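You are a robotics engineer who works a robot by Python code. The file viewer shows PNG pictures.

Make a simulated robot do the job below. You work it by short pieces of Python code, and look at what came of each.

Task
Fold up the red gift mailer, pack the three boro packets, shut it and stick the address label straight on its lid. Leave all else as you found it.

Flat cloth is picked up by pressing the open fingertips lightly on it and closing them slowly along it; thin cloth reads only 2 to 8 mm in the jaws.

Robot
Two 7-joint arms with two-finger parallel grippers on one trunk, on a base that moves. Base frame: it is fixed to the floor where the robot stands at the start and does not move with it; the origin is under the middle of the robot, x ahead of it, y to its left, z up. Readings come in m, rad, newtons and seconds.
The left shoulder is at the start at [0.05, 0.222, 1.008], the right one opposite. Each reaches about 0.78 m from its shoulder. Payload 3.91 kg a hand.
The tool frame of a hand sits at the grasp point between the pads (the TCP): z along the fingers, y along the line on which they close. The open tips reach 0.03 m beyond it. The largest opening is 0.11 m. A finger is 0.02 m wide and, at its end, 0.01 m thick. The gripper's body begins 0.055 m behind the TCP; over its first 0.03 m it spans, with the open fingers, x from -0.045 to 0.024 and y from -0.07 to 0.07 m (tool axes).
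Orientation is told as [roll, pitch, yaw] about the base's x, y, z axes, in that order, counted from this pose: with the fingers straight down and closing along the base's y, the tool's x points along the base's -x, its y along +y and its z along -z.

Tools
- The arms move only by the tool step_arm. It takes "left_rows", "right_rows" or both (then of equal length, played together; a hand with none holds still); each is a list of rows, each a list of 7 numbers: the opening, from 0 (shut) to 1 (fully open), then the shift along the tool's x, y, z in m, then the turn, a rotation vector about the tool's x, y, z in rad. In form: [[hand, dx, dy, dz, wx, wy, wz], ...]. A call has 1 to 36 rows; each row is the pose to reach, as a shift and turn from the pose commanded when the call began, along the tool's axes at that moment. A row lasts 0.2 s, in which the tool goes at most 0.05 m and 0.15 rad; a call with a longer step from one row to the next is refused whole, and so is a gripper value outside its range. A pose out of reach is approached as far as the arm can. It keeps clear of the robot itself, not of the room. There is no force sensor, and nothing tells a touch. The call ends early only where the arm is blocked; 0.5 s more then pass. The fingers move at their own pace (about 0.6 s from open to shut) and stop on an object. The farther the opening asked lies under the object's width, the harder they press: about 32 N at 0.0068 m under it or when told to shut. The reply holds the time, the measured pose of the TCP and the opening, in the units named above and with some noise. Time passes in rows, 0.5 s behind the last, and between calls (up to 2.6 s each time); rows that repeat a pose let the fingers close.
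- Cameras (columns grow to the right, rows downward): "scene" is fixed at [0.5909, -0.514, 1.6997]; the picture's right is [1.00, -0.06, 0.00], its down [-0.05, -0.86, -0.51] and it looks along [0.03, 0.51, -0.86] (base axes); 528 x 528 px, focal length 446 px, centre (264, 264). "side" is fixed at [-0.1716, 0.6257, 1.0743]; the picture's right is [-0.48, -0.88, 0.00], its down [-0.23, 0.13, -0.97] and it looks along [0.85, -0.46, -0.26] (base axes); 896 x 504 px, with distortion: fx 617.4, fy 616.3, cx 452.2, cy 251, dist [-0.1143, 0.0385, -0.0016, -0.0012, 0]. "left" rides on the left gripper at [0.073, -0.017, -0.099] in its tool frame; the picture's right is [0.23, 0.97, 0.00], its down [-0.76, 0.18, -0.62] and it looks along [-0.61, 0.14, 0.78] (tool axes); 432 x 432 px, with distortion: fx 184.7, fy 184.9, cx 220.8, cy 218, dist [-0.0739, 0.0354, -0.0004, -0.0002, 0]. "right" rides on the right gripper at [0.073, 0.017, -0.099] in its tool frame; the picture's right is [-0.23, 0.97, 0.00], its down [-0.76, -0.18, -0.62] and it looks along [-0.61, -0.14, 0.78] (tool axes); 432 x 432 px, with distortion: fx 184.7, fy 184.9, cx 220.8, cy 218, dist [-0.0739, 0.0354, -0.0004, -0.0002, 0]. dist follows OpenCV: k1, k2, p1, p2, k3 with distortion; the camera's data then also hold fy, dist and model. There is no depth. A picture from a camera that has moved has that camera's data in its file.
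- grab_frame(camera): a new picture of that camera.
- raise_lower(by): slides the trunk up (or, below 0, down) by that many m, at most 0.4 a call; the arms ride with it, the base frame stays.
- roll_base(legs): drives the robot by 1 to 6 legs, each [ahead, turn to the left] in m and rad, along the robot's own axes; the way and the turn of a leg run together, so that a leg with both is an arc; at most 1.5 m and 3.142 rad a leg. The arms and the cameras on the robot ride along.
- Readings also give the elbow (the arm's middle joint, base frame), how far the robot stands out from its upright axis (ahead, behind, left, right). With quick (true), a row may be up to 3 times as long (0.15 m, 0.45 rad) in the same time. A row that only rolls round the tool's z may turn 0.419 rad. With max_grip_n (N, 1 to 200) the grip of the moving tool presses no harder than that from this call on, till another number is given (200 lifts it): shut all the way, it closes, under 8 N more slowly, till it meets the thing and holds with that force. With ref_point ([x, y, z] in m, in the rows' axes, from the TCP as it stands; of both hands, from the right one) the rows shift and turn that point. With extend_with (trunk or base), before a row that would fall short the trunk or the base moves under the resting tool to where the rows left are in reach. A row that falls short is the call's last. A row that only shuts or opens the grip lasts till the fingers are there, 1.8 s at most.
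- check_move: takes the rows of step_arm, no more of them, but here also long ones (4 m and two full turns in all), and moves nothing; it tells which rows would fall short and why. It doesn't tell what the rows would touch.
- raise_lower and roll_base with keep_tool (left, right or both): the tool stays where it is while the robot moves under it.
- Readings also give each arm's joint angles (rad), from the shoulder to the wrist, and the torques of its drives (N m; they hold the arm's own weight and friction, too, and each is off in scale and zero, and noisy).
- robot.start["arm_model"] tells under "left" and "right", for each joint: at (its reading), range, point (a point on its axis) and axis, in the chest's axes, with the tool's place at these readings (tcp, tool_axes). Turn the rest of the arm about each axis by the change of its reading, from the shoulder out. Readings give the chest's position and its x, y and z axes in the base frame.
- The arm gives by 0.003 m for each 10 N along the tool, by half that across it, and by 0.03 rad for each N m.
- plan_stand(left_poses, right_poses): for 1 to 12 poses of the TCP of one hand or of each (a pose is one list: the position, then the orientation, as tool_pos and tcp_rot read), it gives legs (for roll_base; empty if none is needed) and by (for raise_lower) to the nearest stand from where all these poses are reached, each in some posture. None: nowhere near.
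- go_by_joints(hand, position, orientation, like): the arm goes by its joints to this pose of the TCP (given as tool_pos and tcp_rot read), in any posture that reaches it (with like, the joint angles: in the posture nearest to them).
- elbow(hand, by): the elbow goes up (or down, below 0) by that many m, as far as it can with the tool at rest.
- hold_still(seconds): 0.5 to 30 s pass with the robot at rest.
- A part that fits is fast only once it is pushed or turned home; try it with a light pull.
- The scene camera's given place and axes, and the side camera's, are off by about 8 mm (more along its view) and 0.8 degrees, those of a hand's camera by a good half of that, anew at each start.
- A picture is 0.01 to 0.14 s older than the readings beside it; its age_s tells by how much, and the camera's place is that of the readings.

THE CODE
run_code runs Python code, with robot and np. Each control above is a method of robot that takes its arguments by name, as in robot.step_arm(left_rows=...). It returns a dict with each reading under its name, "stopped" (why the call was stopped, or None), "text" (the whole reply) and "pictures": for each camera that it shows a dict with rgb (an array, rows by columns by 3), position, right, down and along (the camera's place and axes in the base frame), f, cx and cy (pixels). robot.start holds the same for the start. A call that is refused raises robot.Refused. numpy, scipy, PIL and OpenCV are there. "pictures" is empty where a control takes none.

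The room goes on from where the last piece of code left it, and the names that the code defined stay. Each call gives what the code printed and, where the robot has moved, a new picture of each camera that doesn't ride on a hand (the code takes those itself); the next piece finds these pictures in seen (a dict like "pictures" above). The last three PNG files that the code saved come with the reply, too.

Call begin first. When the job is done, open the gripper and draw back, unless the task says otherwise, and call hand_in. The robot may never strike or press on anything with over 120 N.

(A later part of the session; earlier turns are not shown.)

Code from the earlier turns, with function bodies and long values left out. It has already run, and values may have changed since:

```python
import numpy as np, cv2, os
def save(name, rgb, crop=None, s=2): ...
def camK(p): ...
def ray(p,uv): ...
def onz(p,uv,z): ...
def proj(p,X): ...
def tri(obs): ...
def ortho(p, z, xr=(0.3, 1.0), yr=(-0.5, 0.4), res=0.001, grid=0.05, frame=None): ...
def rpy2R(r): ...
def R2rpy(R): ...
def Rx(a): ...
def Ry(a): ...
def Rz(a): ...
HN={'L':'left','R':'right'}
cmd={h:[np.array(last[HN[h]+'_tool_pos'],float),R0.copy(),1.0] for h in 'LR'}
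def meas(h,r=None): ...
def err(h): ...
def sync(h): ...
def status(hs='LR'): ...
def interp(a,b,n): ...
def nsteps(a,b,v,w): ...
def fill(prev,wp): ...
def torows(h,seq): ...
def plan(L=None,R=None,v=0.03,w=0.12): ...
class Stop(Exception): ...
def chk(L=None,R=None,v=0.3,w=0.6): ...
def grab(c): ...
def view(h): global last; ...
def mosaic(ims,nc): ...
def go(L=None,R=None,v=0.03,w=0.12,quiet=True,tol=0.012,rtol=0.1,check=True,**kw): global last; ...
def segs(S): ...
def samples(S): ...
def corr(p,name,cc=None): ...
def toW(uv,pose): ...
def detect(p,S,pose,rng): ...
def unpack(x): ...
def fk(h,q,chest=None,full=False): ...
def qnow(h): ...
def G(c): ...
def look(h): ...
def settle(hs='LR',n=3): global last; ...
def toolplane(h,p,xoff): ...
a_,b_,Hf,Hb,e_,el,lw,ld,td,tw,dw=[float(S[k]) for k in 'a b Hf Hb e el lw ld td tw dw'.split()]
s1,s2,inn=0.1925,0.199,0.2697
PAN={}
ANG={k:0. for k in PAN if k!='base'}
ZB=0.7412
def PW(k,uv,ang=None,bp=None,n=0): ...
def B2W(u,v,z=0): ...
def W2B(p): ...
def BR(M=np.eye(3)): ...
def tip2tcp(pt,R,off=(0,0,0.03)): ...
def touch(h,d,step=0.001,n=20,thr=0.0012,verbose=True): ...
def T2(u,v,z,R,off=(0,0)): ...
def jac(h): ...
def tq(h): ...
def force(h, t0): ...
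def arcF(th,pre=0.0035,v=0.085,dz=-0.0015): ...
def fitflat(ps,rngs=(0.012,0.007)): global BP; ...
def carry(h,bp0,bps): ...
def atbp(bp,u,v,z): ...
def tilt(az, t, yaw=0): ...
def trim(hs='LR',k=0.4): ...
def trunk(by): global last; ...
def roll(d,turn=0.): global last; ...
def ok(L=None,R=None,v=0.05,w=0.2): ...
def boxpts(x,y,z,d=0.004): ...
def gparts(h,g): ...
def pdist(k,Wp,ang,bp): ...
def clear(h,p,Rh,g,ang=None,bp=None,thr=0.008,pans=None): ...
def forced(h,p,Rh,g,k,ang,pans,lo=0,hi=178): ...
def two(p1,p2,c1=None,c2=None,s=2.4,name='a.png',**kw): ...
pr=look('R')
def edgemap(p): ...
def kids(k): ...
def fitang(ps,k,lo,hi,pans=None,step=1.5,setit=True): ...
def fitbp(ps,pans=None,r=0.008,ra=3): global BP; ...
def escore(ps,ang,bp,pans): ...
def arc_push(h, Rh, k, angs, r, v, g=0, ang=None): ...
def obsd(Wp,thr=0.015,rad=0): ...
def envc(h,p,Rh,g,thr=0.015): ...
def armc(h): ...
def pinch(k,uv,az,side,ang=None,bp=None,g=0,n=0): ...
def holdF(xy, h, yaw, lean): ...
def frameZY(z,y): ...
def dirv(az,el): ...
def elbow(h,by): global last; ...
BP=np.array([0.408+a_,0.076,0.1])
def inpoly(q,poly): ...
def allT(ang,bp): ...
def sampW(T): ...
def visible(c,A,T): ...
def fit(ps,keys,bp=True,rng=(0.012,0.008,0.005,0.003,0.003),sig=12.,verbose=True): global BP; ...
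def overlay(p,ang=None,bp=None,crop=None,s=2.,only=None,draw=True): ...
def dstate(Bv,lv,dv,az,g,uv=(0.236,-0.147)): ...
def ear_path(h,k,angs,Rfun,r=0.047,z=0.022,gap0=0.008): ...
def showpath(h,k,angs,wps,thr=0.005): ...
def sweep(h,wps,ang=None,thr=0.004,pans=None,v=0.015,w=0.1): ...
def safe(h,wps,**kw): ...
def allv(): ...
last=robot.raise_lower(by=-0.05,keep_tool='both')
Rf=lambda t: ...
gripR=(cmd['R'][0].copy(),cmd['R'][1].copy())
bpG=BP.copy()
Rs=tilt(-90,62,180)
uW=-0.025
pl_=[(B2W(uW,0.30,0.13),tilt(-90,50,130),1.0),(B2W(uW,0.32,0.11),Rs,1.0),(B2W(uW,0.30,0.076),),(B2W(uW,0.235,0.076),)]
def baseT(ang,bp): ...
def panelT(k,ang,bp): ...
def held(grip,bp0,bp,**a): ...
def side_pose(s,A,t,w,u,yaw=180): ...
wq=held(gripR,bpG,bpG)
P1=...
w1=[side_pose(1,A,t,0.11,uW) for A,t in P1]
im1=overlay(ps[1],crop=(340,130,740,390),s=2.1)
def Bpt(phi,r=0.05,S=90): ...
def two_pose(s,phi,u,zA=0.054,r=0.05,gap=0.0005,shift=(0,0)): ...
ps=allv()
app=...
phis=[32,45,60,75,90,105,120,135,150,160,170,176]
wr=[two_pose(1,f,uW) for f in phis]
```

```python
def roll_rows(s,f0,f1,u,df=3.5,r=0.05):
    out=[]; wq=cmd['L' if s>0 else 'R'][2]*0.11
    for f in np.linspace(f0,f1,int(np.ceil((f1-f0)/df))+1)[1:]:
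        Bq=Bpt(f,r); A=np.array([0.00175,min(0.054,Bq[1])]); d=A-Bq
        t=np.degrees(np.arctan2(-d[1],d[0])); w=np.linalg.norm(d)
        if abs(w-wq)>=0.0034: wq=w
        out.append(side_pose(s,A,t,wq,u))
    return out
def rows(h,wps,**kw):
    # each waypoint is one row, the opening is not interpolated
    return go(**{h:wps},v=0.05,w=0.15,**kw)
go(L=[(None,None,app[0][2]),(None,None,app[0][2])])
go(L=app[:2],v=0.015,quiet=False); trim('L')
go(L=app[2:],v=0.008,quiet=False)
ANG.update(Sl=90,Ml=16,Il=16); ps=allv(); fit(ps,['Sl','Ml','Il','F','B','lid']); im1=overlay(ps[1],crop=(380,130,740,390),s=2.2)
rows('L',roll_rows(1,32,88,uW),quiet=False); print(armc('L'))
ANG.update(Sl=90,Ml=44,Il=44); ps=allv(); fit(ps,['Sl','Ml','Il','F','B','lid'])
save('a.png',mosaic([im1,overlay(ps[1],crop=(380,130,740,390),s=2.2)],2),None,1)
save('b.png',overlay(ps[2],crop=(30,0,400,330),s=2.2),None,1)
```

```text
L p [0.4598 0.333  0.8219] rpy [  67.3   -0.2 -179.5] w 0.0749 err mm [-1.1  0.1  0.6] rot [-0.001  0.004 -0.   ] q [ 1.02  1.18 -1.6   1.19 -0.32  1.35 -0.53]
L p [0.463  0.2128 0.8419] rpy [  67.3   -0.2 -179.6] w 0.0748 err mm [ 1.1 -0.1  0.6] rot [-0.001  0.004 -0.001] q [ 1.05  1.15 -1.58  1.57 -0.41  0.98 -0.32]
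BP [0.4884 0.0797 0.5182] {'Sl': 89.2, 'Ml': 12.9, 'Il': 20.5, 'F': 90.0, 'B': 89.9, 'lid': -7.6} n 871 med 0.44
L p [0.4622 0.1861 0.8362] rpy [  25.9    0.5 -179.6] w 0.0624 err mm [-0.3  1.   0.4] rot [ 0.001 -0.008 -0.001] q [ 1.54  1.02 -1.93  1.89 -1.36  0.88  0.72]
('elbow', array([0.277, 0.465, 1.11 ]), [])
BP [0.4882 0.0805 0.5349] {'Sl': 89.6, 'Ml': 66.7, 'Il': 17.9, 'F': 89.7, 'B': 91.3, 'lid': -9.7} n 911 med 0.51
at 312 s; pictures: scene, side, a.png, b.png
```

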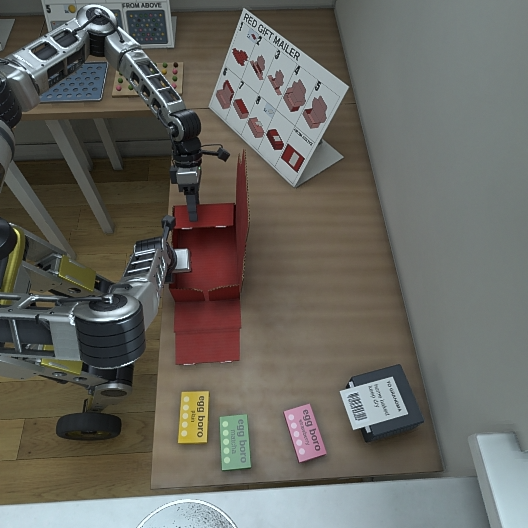

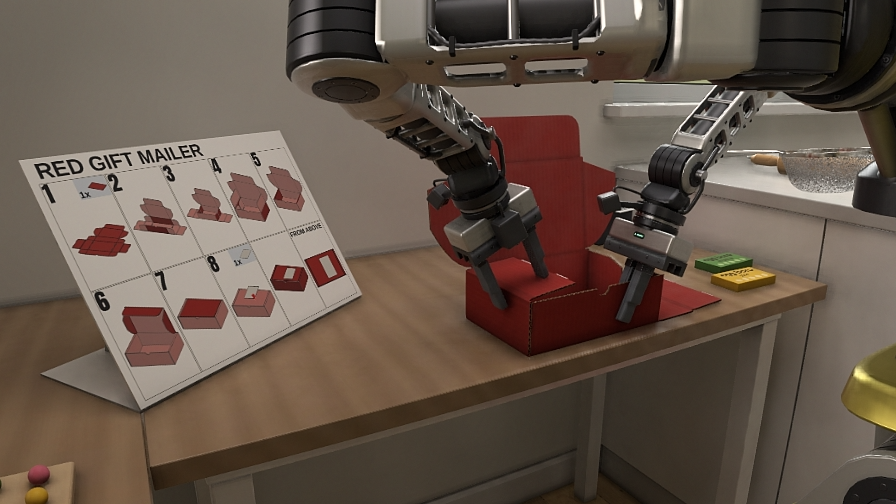

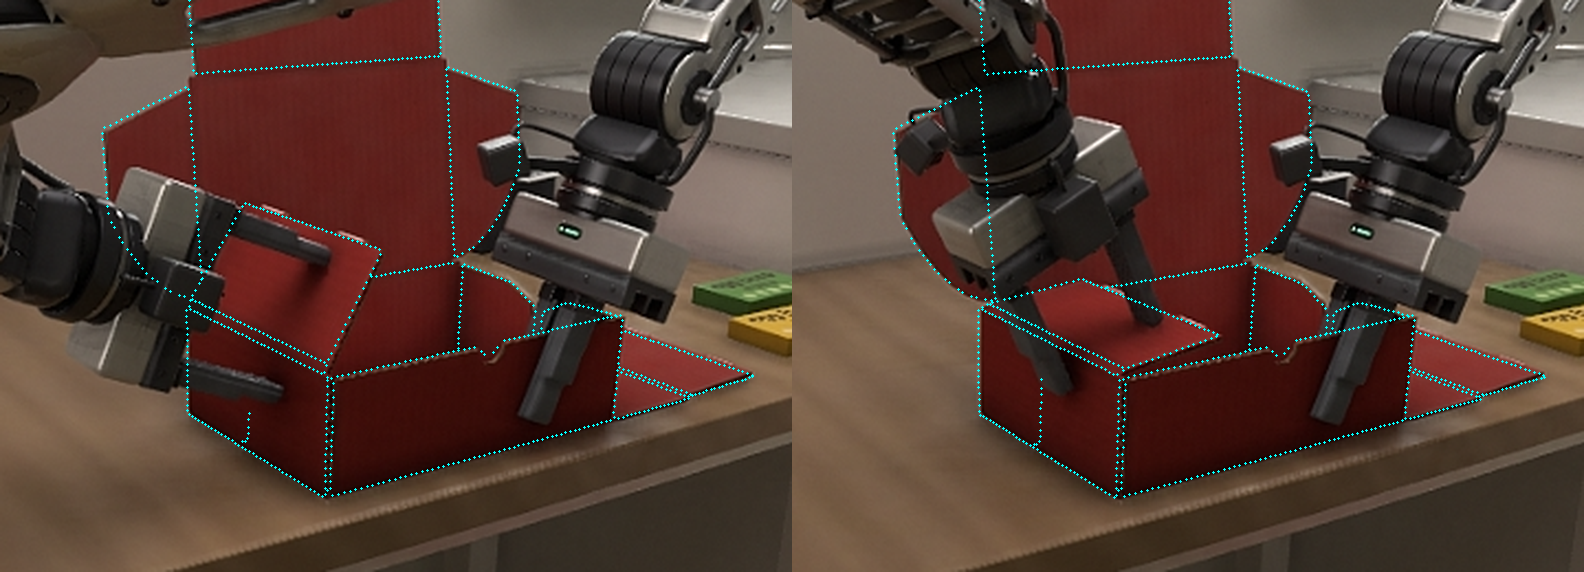

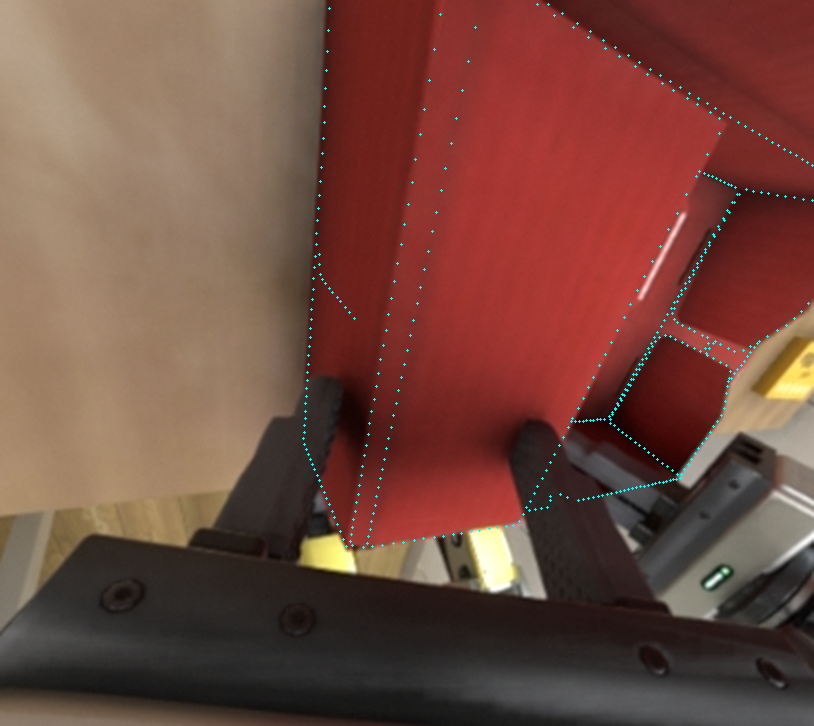

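```python
rows('L',roll_rows(1,88,150,uW,df=3),quiet=False); print(armc('L'))
ANG.update(Sl=90,Ml=90,Il=58); ps=allv(); fit(ps,['Sl','Ml','Il','F','B','lid'])
two(ps[2],ps[3],(30,0,400,330),(30,0,400,330),s=2.2)
```

```text
L p [0.4627 0.1825 0.8063] rpy [   0.2    0.2 -179.5] w 0.0342 err mm [ 0.5 -1.3  2.4] rot [-0.004 -0.004  0.   ] q [ 1.65  0.73 -2.11  1.87 -1.66  1.09  1.16]
('elbow', array([0.338, 0.408, 1.127]), [])
BP [0.4879 0.0806 0.648 ] {'Sl': 91.1, 'Ml': 104.1, 'Il': 41.6, 'F': 89.2, 'B': 89.8, 'lid': -7.4} n 896 med 0.48
at 316 s; pictures: scene, side, a.png
```

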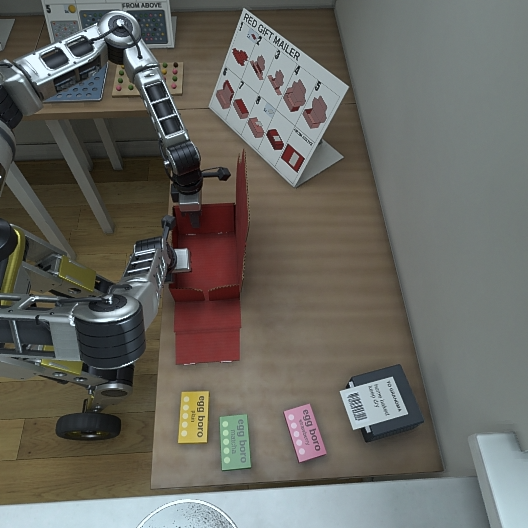

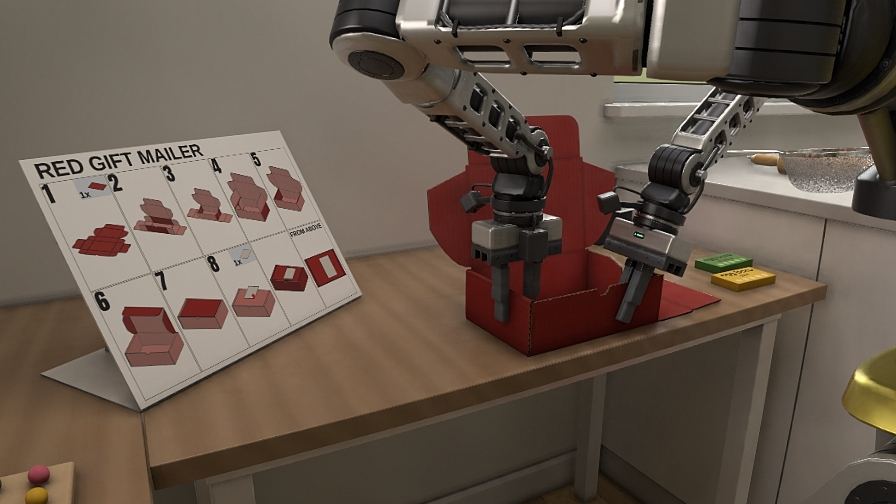

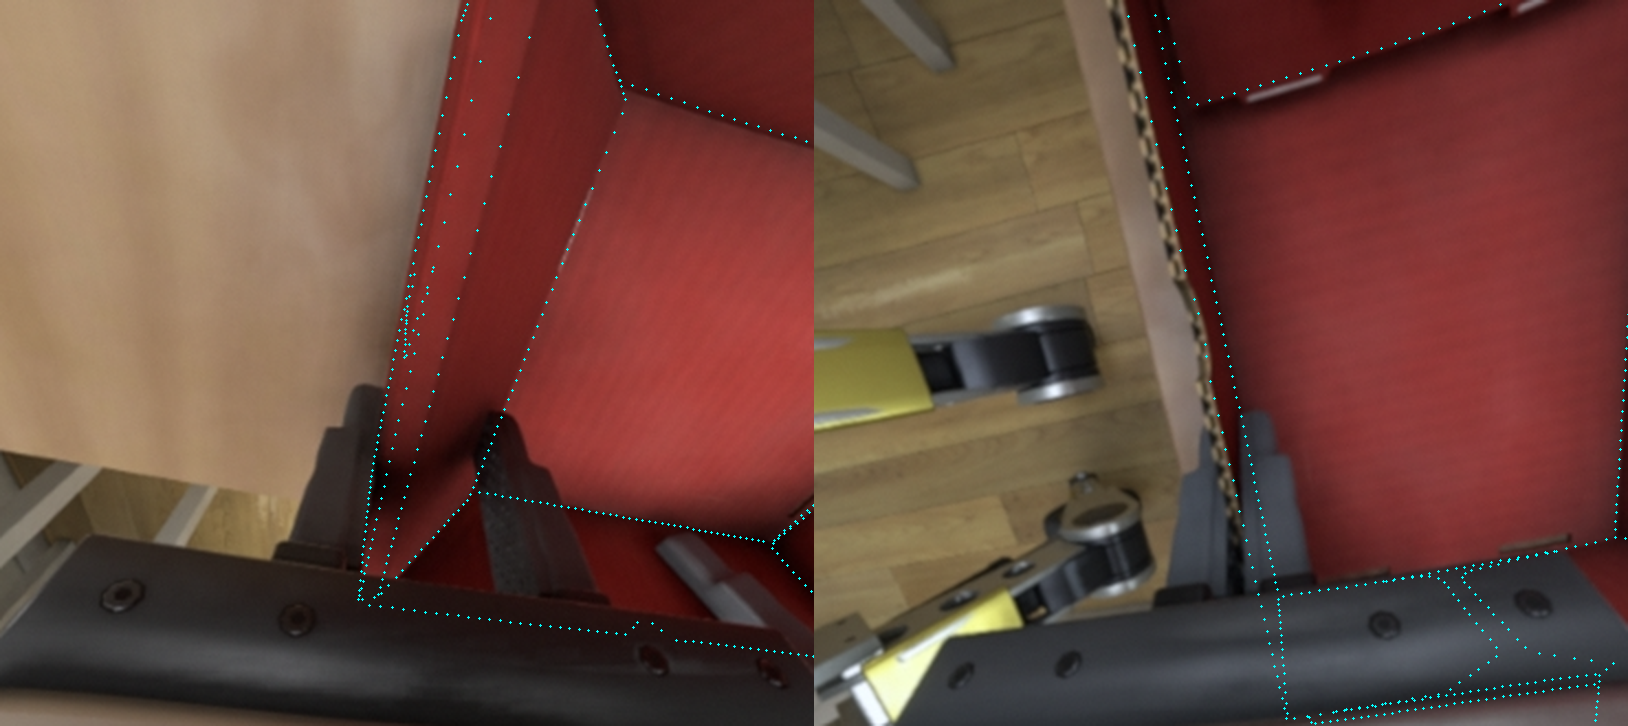

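```python
rows('L',roll_rows(1,150,174,uW,df=3),quiet=False,max_grip_n=18)
wq=side_pose(1,(0.0015,0.022),0,0.009,uW)
go(L=[(wq[0],wq[1],0.009/0.11)]*2,quiet=False)
go(L=[(None,None,0.0)]*3,quiet=False)
ANG.update(Sl=90,Ml=90,Il=88); ps=allv(); fit(ps,['Sl','Ml','Il','F','B','lid'])
two(ps[2],ps[3],(30,0,400,330),(30,0,400,330),s=2.2,draw=False)
```

```text
L p [0.461  0.1891 0.8   ] rpy [   0.9    0.2 -179.4] w 0.0228 err mm [-0.6 -4.5  4.4] rot [-0.016 -0.004 -0.001] q [ 1.64  0.75 -2.11  1.87 -1.67  1.07  1.13]
L p [0.461  0.1907 0.8   ] rpy [   1.1    0.3 -179.5] w 0.0225 err mm [-0.6 -5.5  6.8] rot [-0.02  -0.006 -0.002] q [ 1.64  0.76 -2.11  1.87 -1.67  1.07  1.13]
L p [0.461  0.1908 0.8   ] rpy [   1.1    0.3 -179.5] w 0.0224 err mm [-0.6 -5.4  6.8] rot [-0.02  -0.006 -0.002] q [ 1.64  0.76 -2.11  1.87 -1.67  1.06  1.13]
BP [0.4875 0.0814 0.8633] {'Sl': 89.7, 'Ml': 91.8, 'Il': 70.2, 'F': 90.0, 'B': 89.4, 'lid': -7.1} n 886 med 0.41
at 319 s; pictures: scene, side, a.png
```

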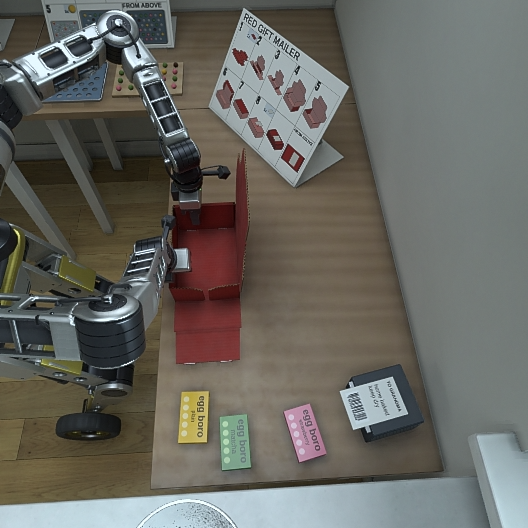

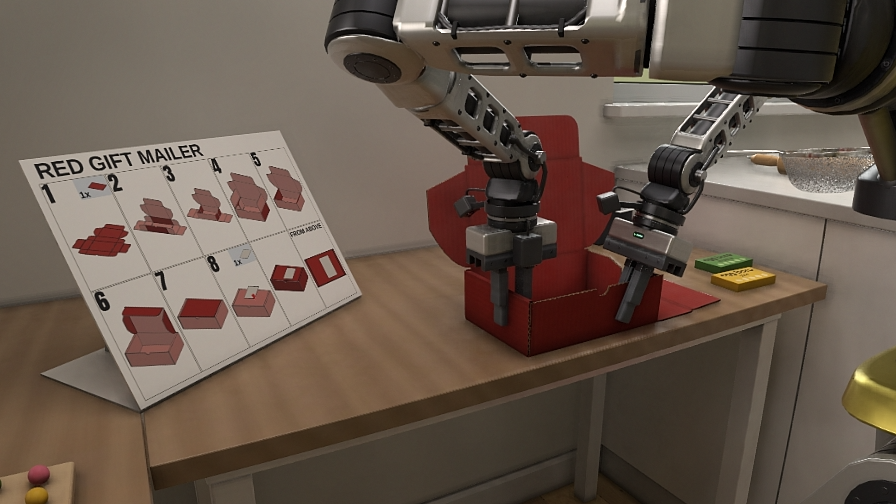

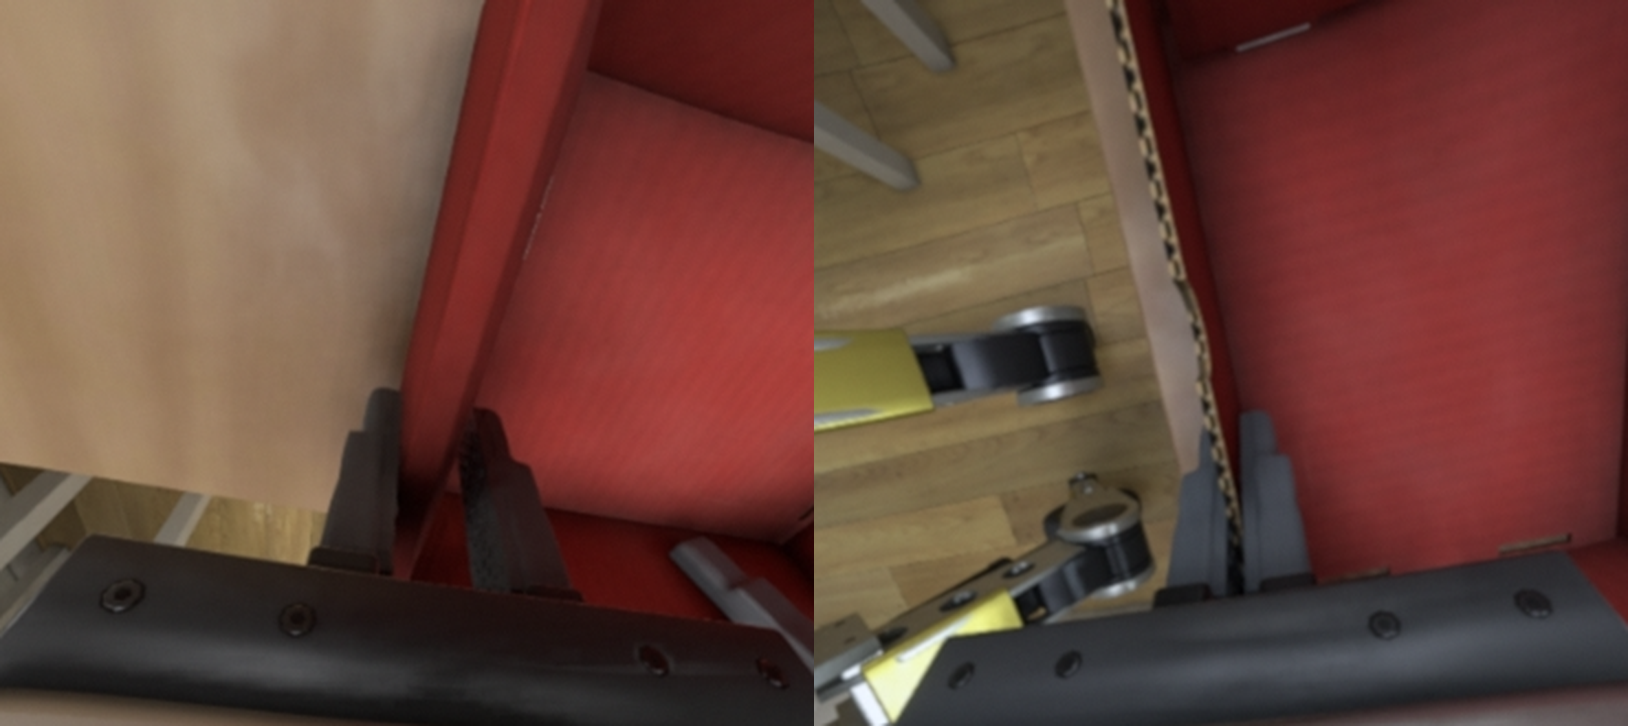

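```python
def sq(h,s,u,z,N,n=2):
    w=last[HN[h]+'_width']; wq=side_pose(s,(0.0005,z),0,w,u)
    go(**{h:[(wq[0],wq[1],0.0)]*n},max_grip_n=N,v=0.004); e,wv=err(h); print(N,'w',last[HN[h]+'_width'],'err',(e*1000).round(1),wv.round(3))
sq('L',1,uW,0.029,18)
sq('L',1,uW,0.032,18)
sq('L',1,uW,0.032,25,3)
```

```text
18 w 0.0224 err [0.1 0.9 0.2] [-0.015 -0.002 -0.   ]
18 w 0.0222 err [ 0.9  2.  -0.2] [-0.009 -0.005  0.002]
25 w 0.0213 err [ 0.7  0.7 -0.5] [-0.011 -0.007  0.001]
at 322 s; pictures: scene, side
```

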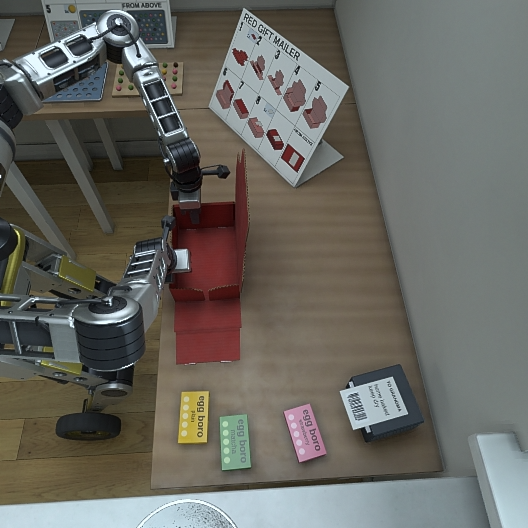

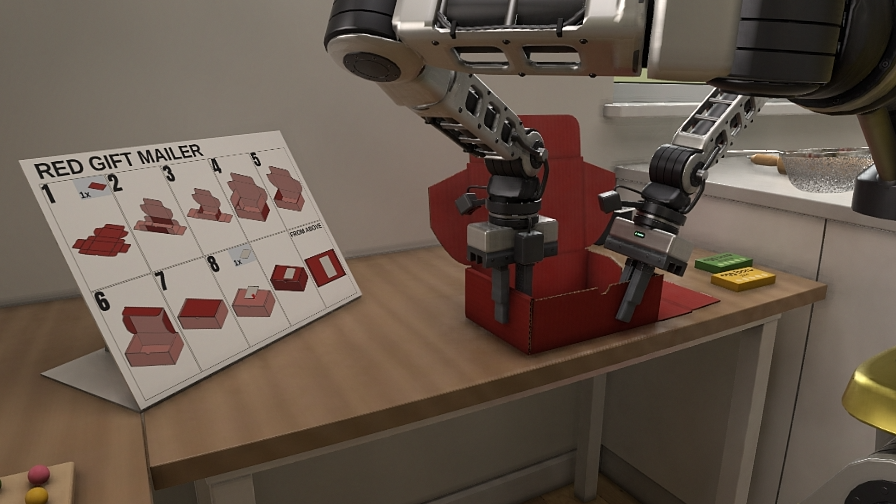

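```python
def sq(h,s,u,z,N,t=0,n=2):
    w=last[HN[h]+'_width']; wq=side_pose(s,(0.0005,z),t,w,u)
    go(**{h:[(wq[0],wq[1],0.0)]*n},max_grip_n=N,v=0.004,w=0.03); e,wv=err(h); print(N,t,'w',last[HN[h]+'_width'],'err',(e*1000).round(1),wv.round(3))
sq('L',1,uW,0.030,25,0)
sq('L',1,uW,0.030,25,3)
sq('L',1,uW,0.030,25,6)
sq('L',1,uW,0.030,25,9)
ps=allv(); two(ps[2],ps[3],(30,0,400,330),(30,0,400,330),s=2.2,draw=False)
```

```text
25 0 w 0.0213 err [2.1 0.6 0. ] [-0.015 -0.004  0.   ]
25 3 w 0.0167 err [ 0.   1.  -0.1] [-0.002 -0.006  0.001]
25 6 w 0.0133 err [ 0.2 -0.9 -0.1] [ 0.003 -0.005 -0.001]
25 9 w 0.0133 err [ 0.2 -1.2  0.2] [ 0.033 -0.003 -0.001]
at 325 s; pictures: scene, side, a.png
```

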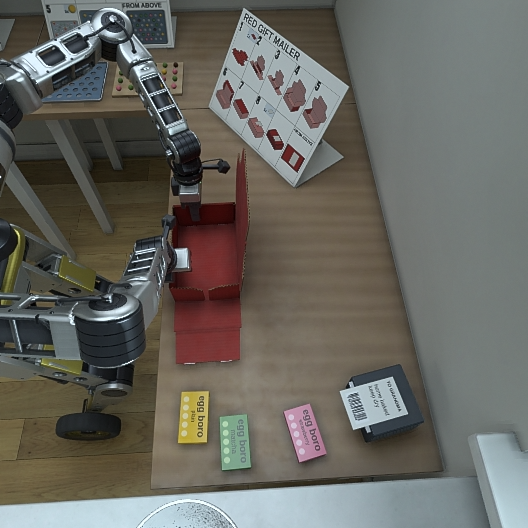

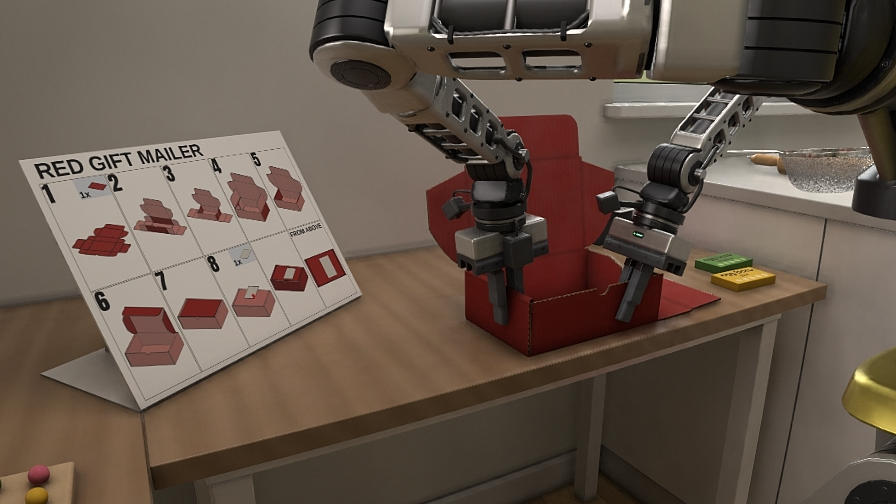

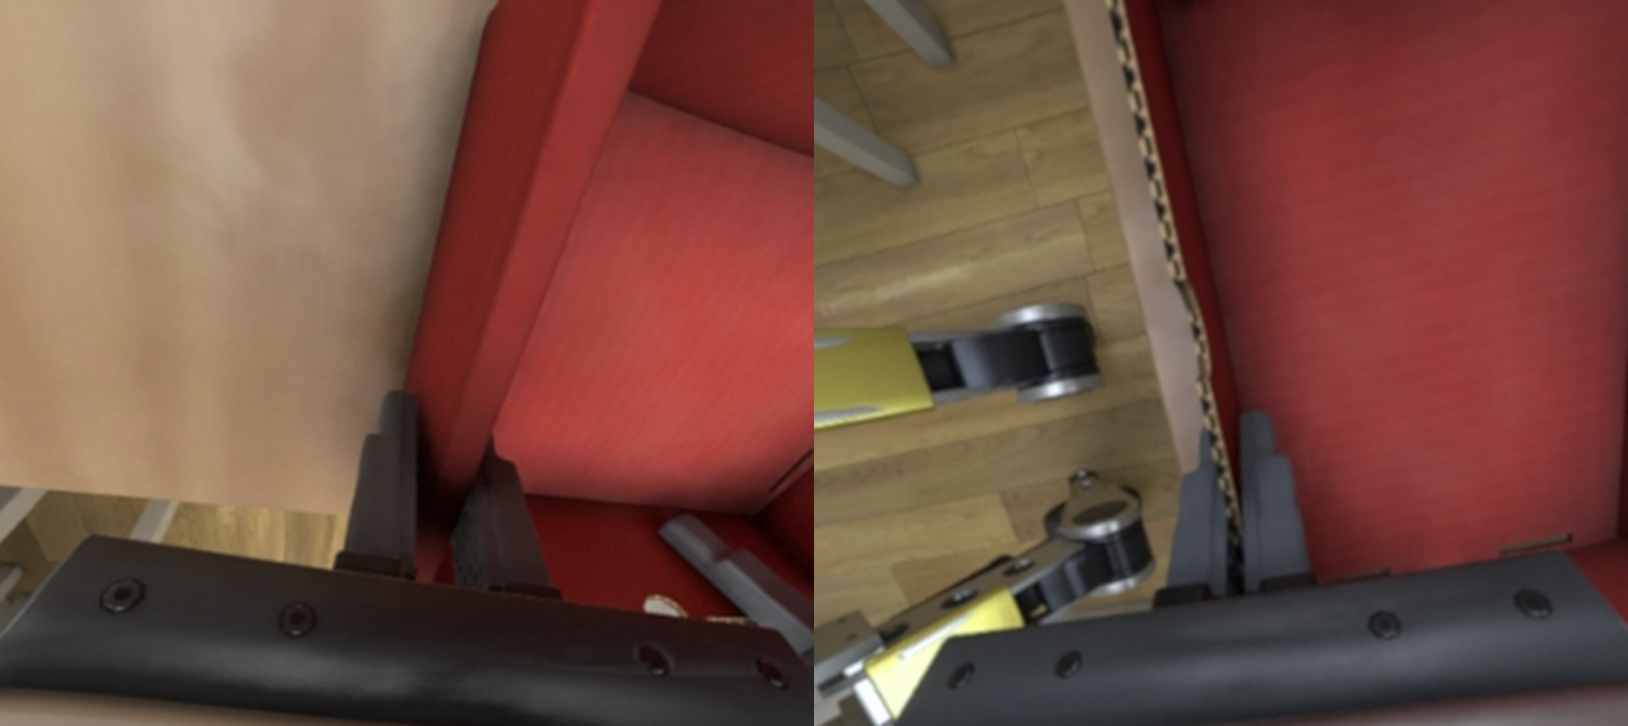

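```python
sq('L',1,uW,0.030,25,5)
sq('L',1,uW,0.030,25,2.5)
sq('L',1,uW,0.030,25,0.5)
sq('L',1,uW,0.030,25,0)
```

```text
25 5 w 0.0127 err [-0.4 -0.2  1. ] [ 0.    -0.006  0.003]
25 2.5 w 0.0121 err [ 0.8 -1.   0.1] [-0.004 -0.002  0.003]
25 0.5 w 0.0121 err [ 0.7 -0.9  1.6] [-0.012 -0.004  0.003]
25 0 w 0.0116 err [ 0.8 -0.8  1.8] [-0.014 -0.001  0.002]
at 328 s; pictures: scene, side
```

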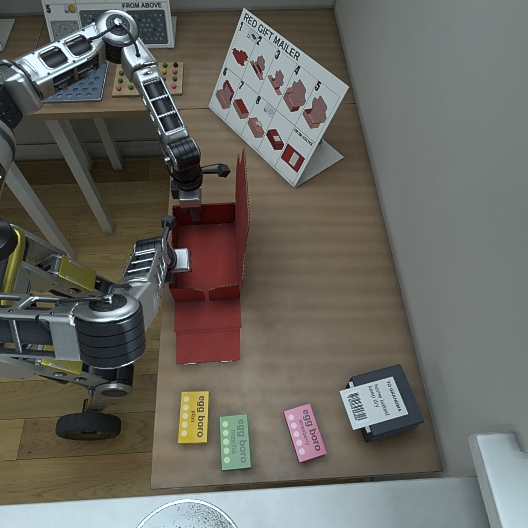

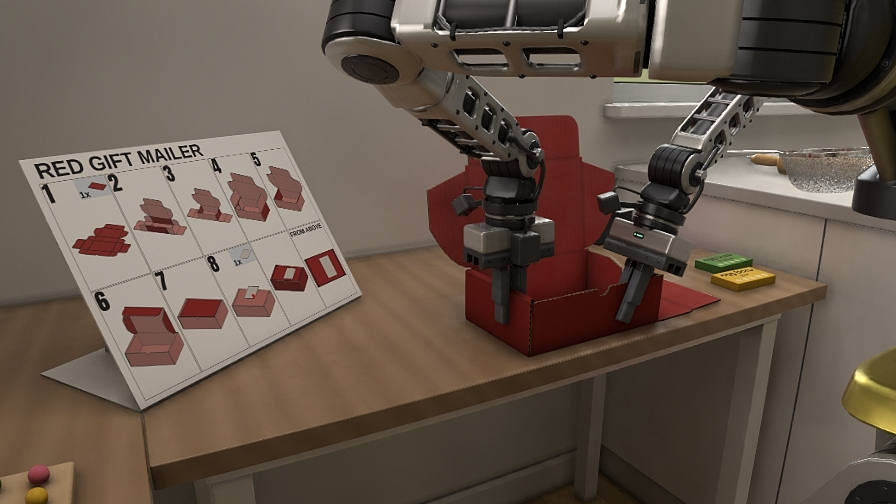

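```python
wq=side_pose(1,(0.002,0.030),0,0.020,uW); go(L=[wq,wq],v=0.004)
wq=side_pose(1,(0.002,0.010),0,0.020,uW); print(clear('L',*wq,pans=['F','B','lid','dl','base'])); go(L=[wq],v=0.005,quiet=False)
wq=side_pose(1,(0.0013,0.010),0,0.012,uW); go(L=[wq,wq],v=0.004,max_grip_n=25,quiet=False)
sq('L',1,uW,0.010,25,0,3)
sq('L',1,uW,0.010,25,1.5)
sq('L',1,uW,0.010,32,0)
```

```text
['cam/lid 3.1', 'cam/dl 3.1']
L p [0.4608 0.1918 0.7837] rpy [   0.1    0.1 -178.9] w 0.0202 err mm [-0.1 -0.   2.5] rot [-0.002 -0.002  0.005] q [ 1.61  0.73 -2.13  1.85 -1.7   1.05  1.15]
L p [0.4621 0.1925 0.7831] rpy [   0.4    0.3 -179.2] w 0.0149 err mm [ 1.3 -2.6  1.9] rot [-0.007 -0.006 -0.   ] q [ 1.61  0.74 -2.13  1.85 -1.7   1.04  1.15]
25 0 w 0.009 err [0.5 1.7 2.2] [0.004 0.    0.002]
25 1.5 w 0.009 err [ 0.6 -1.7  2.1] [ 0.019 -0.002  0.002]
32 0 w 0.009 err [ 0.6 -0.8  2.2] [-0.002 -0.002  0.003]
at 333 s; pictures: scene, side
```

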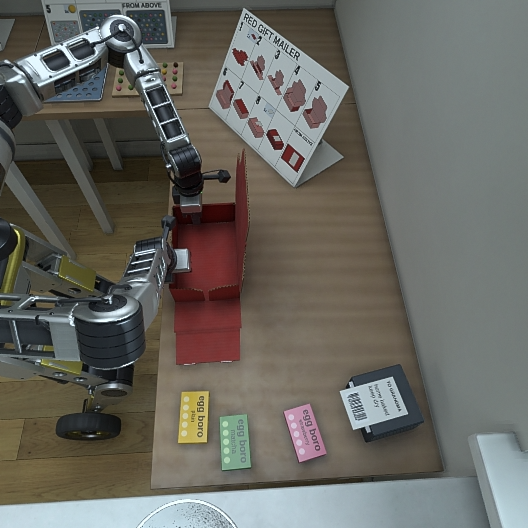

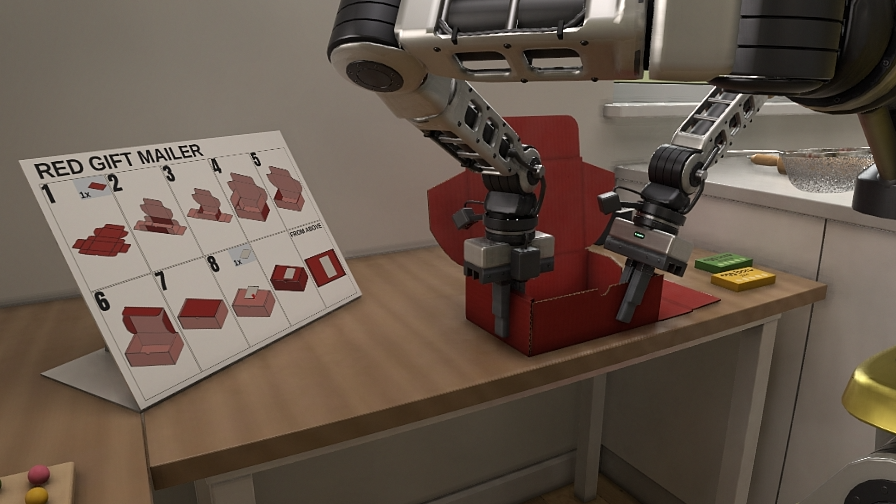

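```python
go(L=[(None,None,0.3)]*3,max_grip_n=200)
go(L=[(cmd['L'][0]+[0,0,0.11],)],v=0.015)
last=robot.hold_still(seconds=2)
ANG.update(Sl=90,Ml=90,Il=90); ps=allv(); fit(ps,['Sl','Ml','Il','F','B','lid'])
go(L=[(B2W(-0.03,0.14,0.15),tilt(0,0,120))]); go(L=[(B2W(-0.02,0.14,0.12),tilt(0,0,90),1.0)]) if sweep('L',[(B2W(-0.02,0.14,0.12),tilt(0,0,90),1.0)]) and ok(L=[(B2W(-0.02,0.14,0.12),tilt(0,0,90),1.0)])[0] else None
pl=look('L'); save('a.png',overlay(pl,crop=(30,0,400,300),s=3,draw=False),None,1)
```

```text
BP [0.4871 0.0807 0.8842] {'Sl': 90.0, 'Ml': 68.1, 'Il': 107.6, 'F': 90.2, 'B': 88.1, 'lid': -5.3} n 978 med 0.41
at 341 s; pictures: scene, side, a.png
```

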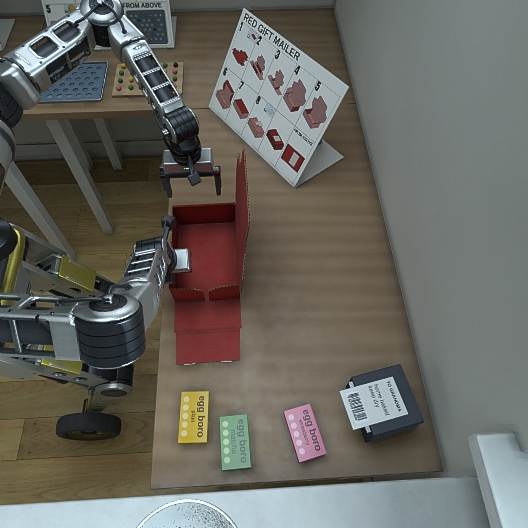

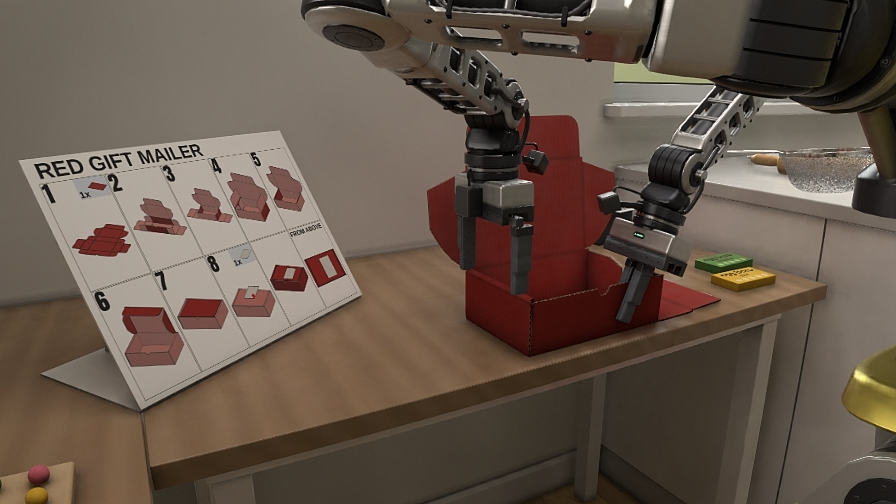

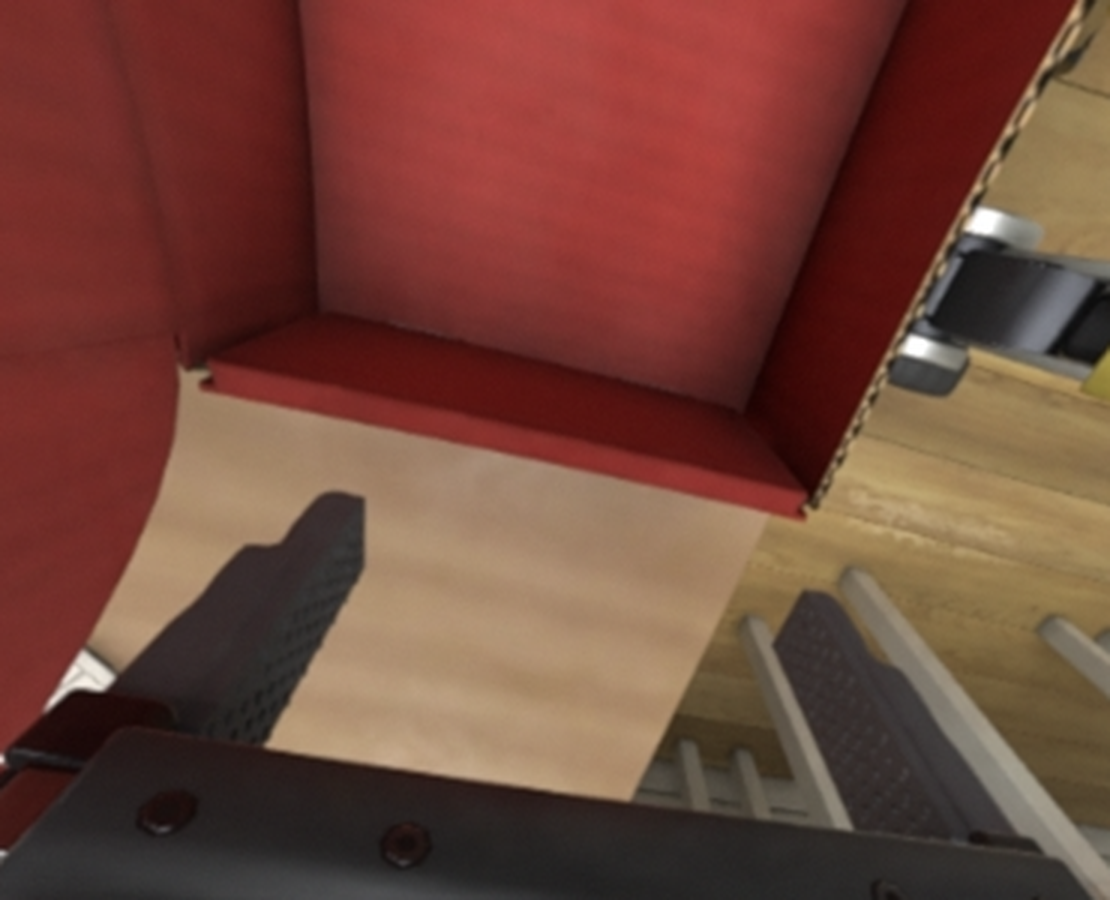

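```python
ANG.update(Sl=90,Ml=90,Il=90)
go(L=[(B2W(-0.04,0.20,0.16),)])
go(R=[(None,None,0.3)]*2)
go(R=[(cmd['R'][0]-cmd['R'][1][:,2]*0.08,)],v=0.015)
Rv=tilt(90,62,-90); wv_=(B2W(-0.02,-0.03,0.10),Rv,1.0)
print(clear('R',*wv_),ok(R=[wv_]))
safe('R',[(B2W(-0.03,-0.06,0.14),tilt(90,45,-90),0.5),wv_])
pr=look('R'); ps=[G('scene'),G('side'),pr]; fit(ps,['F','B','lid','Sl'])
save('a.png',overlay(pr,crop=(90,40,350,200),s=5,draw=False),None,1)
```

```text
['f-/F 3.7'] (True, 'every row is in reach')
SWEEP 9 [(8, ['f-/F 3.7'])] ... (8, ['f-/F 3.7'])
Traceback (most recent call last):
  File "code75", line 8, in <module>
    safe('R',[(B2W(-0.03,-0.06,0.14),tilt(90,45,-90),0.5),wv_])
    ~~~~^^^^^^^^^^^^^^^^^^^^^^^^^^^^^^^^^^^^^^^^^^^^^^^^^^^^^^^
  File "code51", line 11, in safe
    if not sweep(h,wps,pans=pans,thr=thr): raise Stop('sweep')
                                           ^^^^^^^^^^^^^^^^^^^
Stop: sweep
at 345 s; pictures: scene, side
```

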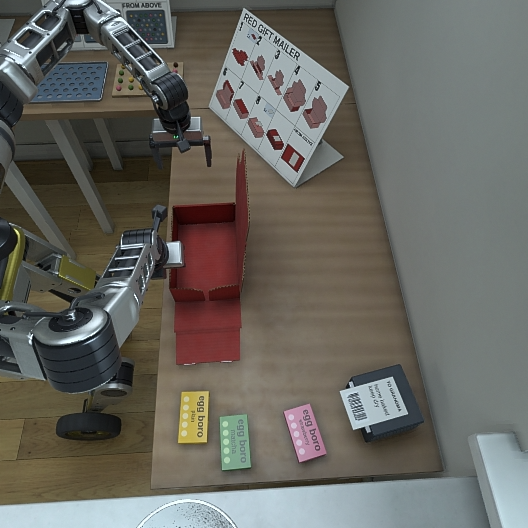

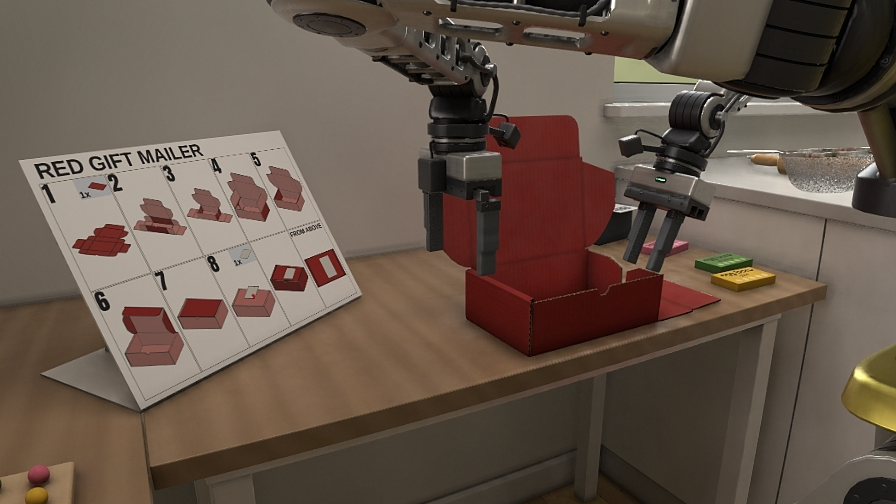

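```python
Rv=tilt(90,35,-90)
safe('R',[(B2W(-0.01,-0.03,0.13),Rv,0.0),(B2W(-0.005,0.01,0.06),)])
pr=look('R'); ps=[G('scene'),G('side'),pr]; fit(ps,['F','B','lid','Sl'])
print(proj(pr,[B2W(u,0.111,0) for u in (-0.075,-0.04,0.04,0.075)]))
save('a.png',overlay(pr,crop=(70,0,370,200),s=4.5,draw=False),None,1)
```

```text
BP [0.4883 0.0784 0.9162] {'F': 90.7, 'B': 88.6, 'lid': -6.0, 'Sl': 89.8} n 777 med 0.41
[[147.304  133.8392]
 [178.8896 124.9912]
 [258.0271 104.2832]
 [295.2055  95.0232]]
at 346 s; pictures: scene, side, a.png
```

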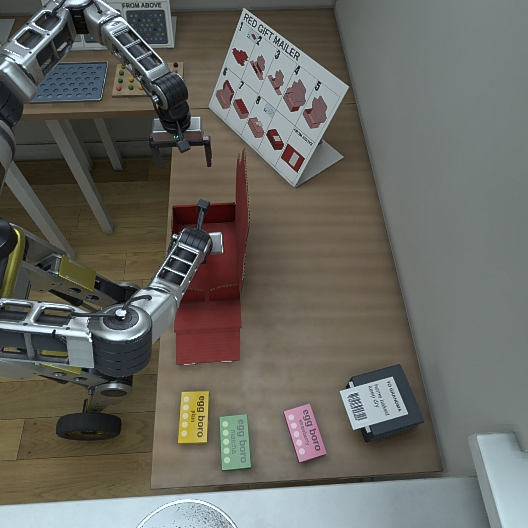

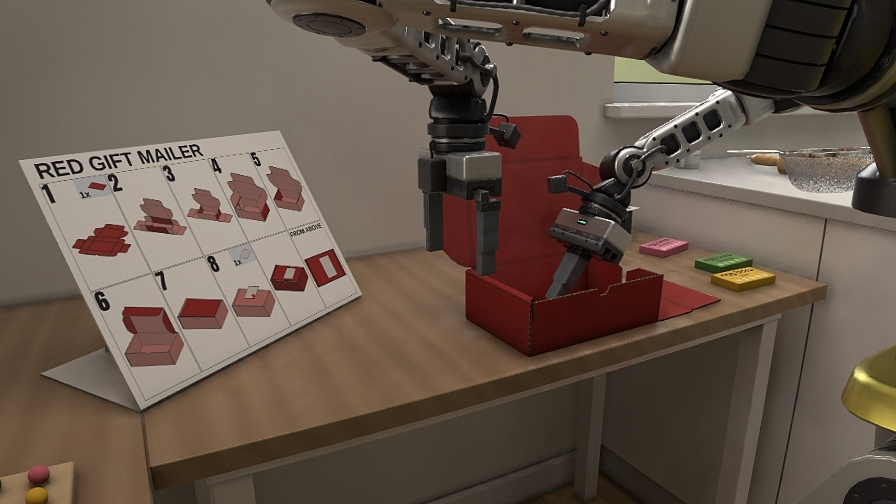

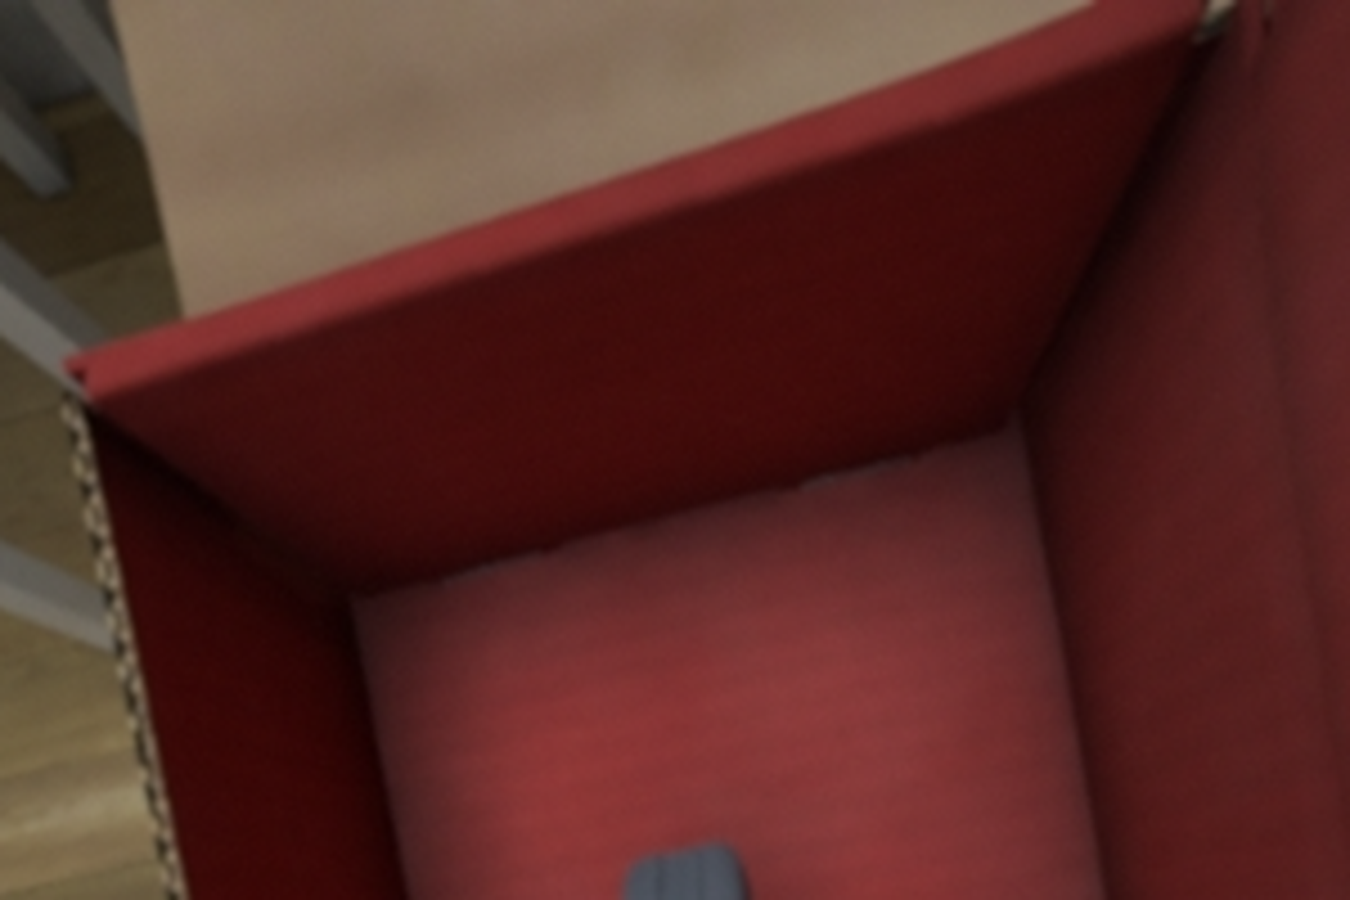

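```python
safe('R',[(B2W(-0.01,-0.05,0.14),),(B2W(-0.03,-0.20,0.16),tilt(90,45,-90),1.0)])
wP=pinch('F',(-a_-0.050,0.04),-22,1,g=0.3)
if wP[1][1,0]>0: wP=pinch('F',(-a_-0.050,0.04),-22,-1,g=0.3)
pre=[(B2W(-0.06,0.09,0.15),wP[1],0.3),(wP[0]-wP[1][:,2]*0.075,wP[1],0.3)]
print(ok(L=pre+[wP]),sweep('L',pre+[wP]))
go(L=pre,quiet=False); trim('L'); go(L=[wP],v=0.012); go(L=[(None,None,0.0),(None,None,0.0)],quiet=False)
gripL=(cmd['L'][0].copy(),cmd['L'][1].copy()); bpG=BP.copy(); bpN=np.array([0.488,0.122,0.])
go(L=[held(gripL,bpG,bpG,h=0.001),held(gripL,bpG,bpN,h=0.001),held(gripL,bpG,bpN)],v=0.01)
BP=bpN.copy()
go(L=[held(gripL,bpG,bpN,roll=-r) for r in (3,6,9)],v=0.006,w=0.03,quiet=False)
ANG.update(roll=-9); ps=allv(); fit(ps,['roll','Sr','B','lid','pitch']); print(PW('Ir',[(uW,-inn)]))
Rs=tilt(90,62,180)
pr_=[(B2W(uW,-0.27,0.16),tilt(90,50,-130),1.0),(B2W(uW,-0.30,0.12),Rs,1.0),(B2W(uW,-0.295,0.077),),side_pose(-1,(0.110,0.015),62,0.11,uW)]
print(ok(R=pr_),sweep('R',pr_[:3]))
save('a.png',overlay(ps[1],crop=(360,100,760,390),s=2.2),None,1)
```

```text
(True, 'every row is in reach') True
L p [0.4125 0.1451 0.862 ] rpy [ 0.7 22.  91. ] w 0.0329 err mm [ 0.6 -0.2  1.3] rot [-0.     0.    -0.003] q [ 1.67  0.98 -2.    2.13 -1.51  0.91 -0.49]
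L p [0.4112 0.1185 0.7899] rpy [ 0.9 21.9 91. ] w 0.0026 err mm [-0.3  1.3 -1.3] rot [ 0.002  0.002 -0.003] q [ 1.5   0.83 -2.04  2.02 -1.7   0.77 -0.38]
L p [0.4119 0.1718 0.8035] rpy [ 0.9 31.1 90.8] w 0.0026 err mm [-0.   1.   0.6] rot [-0.002  0.002  0.008] q [ 1.44  1.08 -2.    2.   -1.42  0.7  -0.84]
BP [0.4885 0.1241 0.0698] {'roll': -8.9, 'Sr': 1.4, 'B': 89.2, 'lid': -7.1, 'pitch': 0.3} n 907 med 0.43
[[ 0.4642 -0.1403  0.8045]]
(True, 'every row is in reach') True
at 356 s; pictures: scene, side, a.png
```

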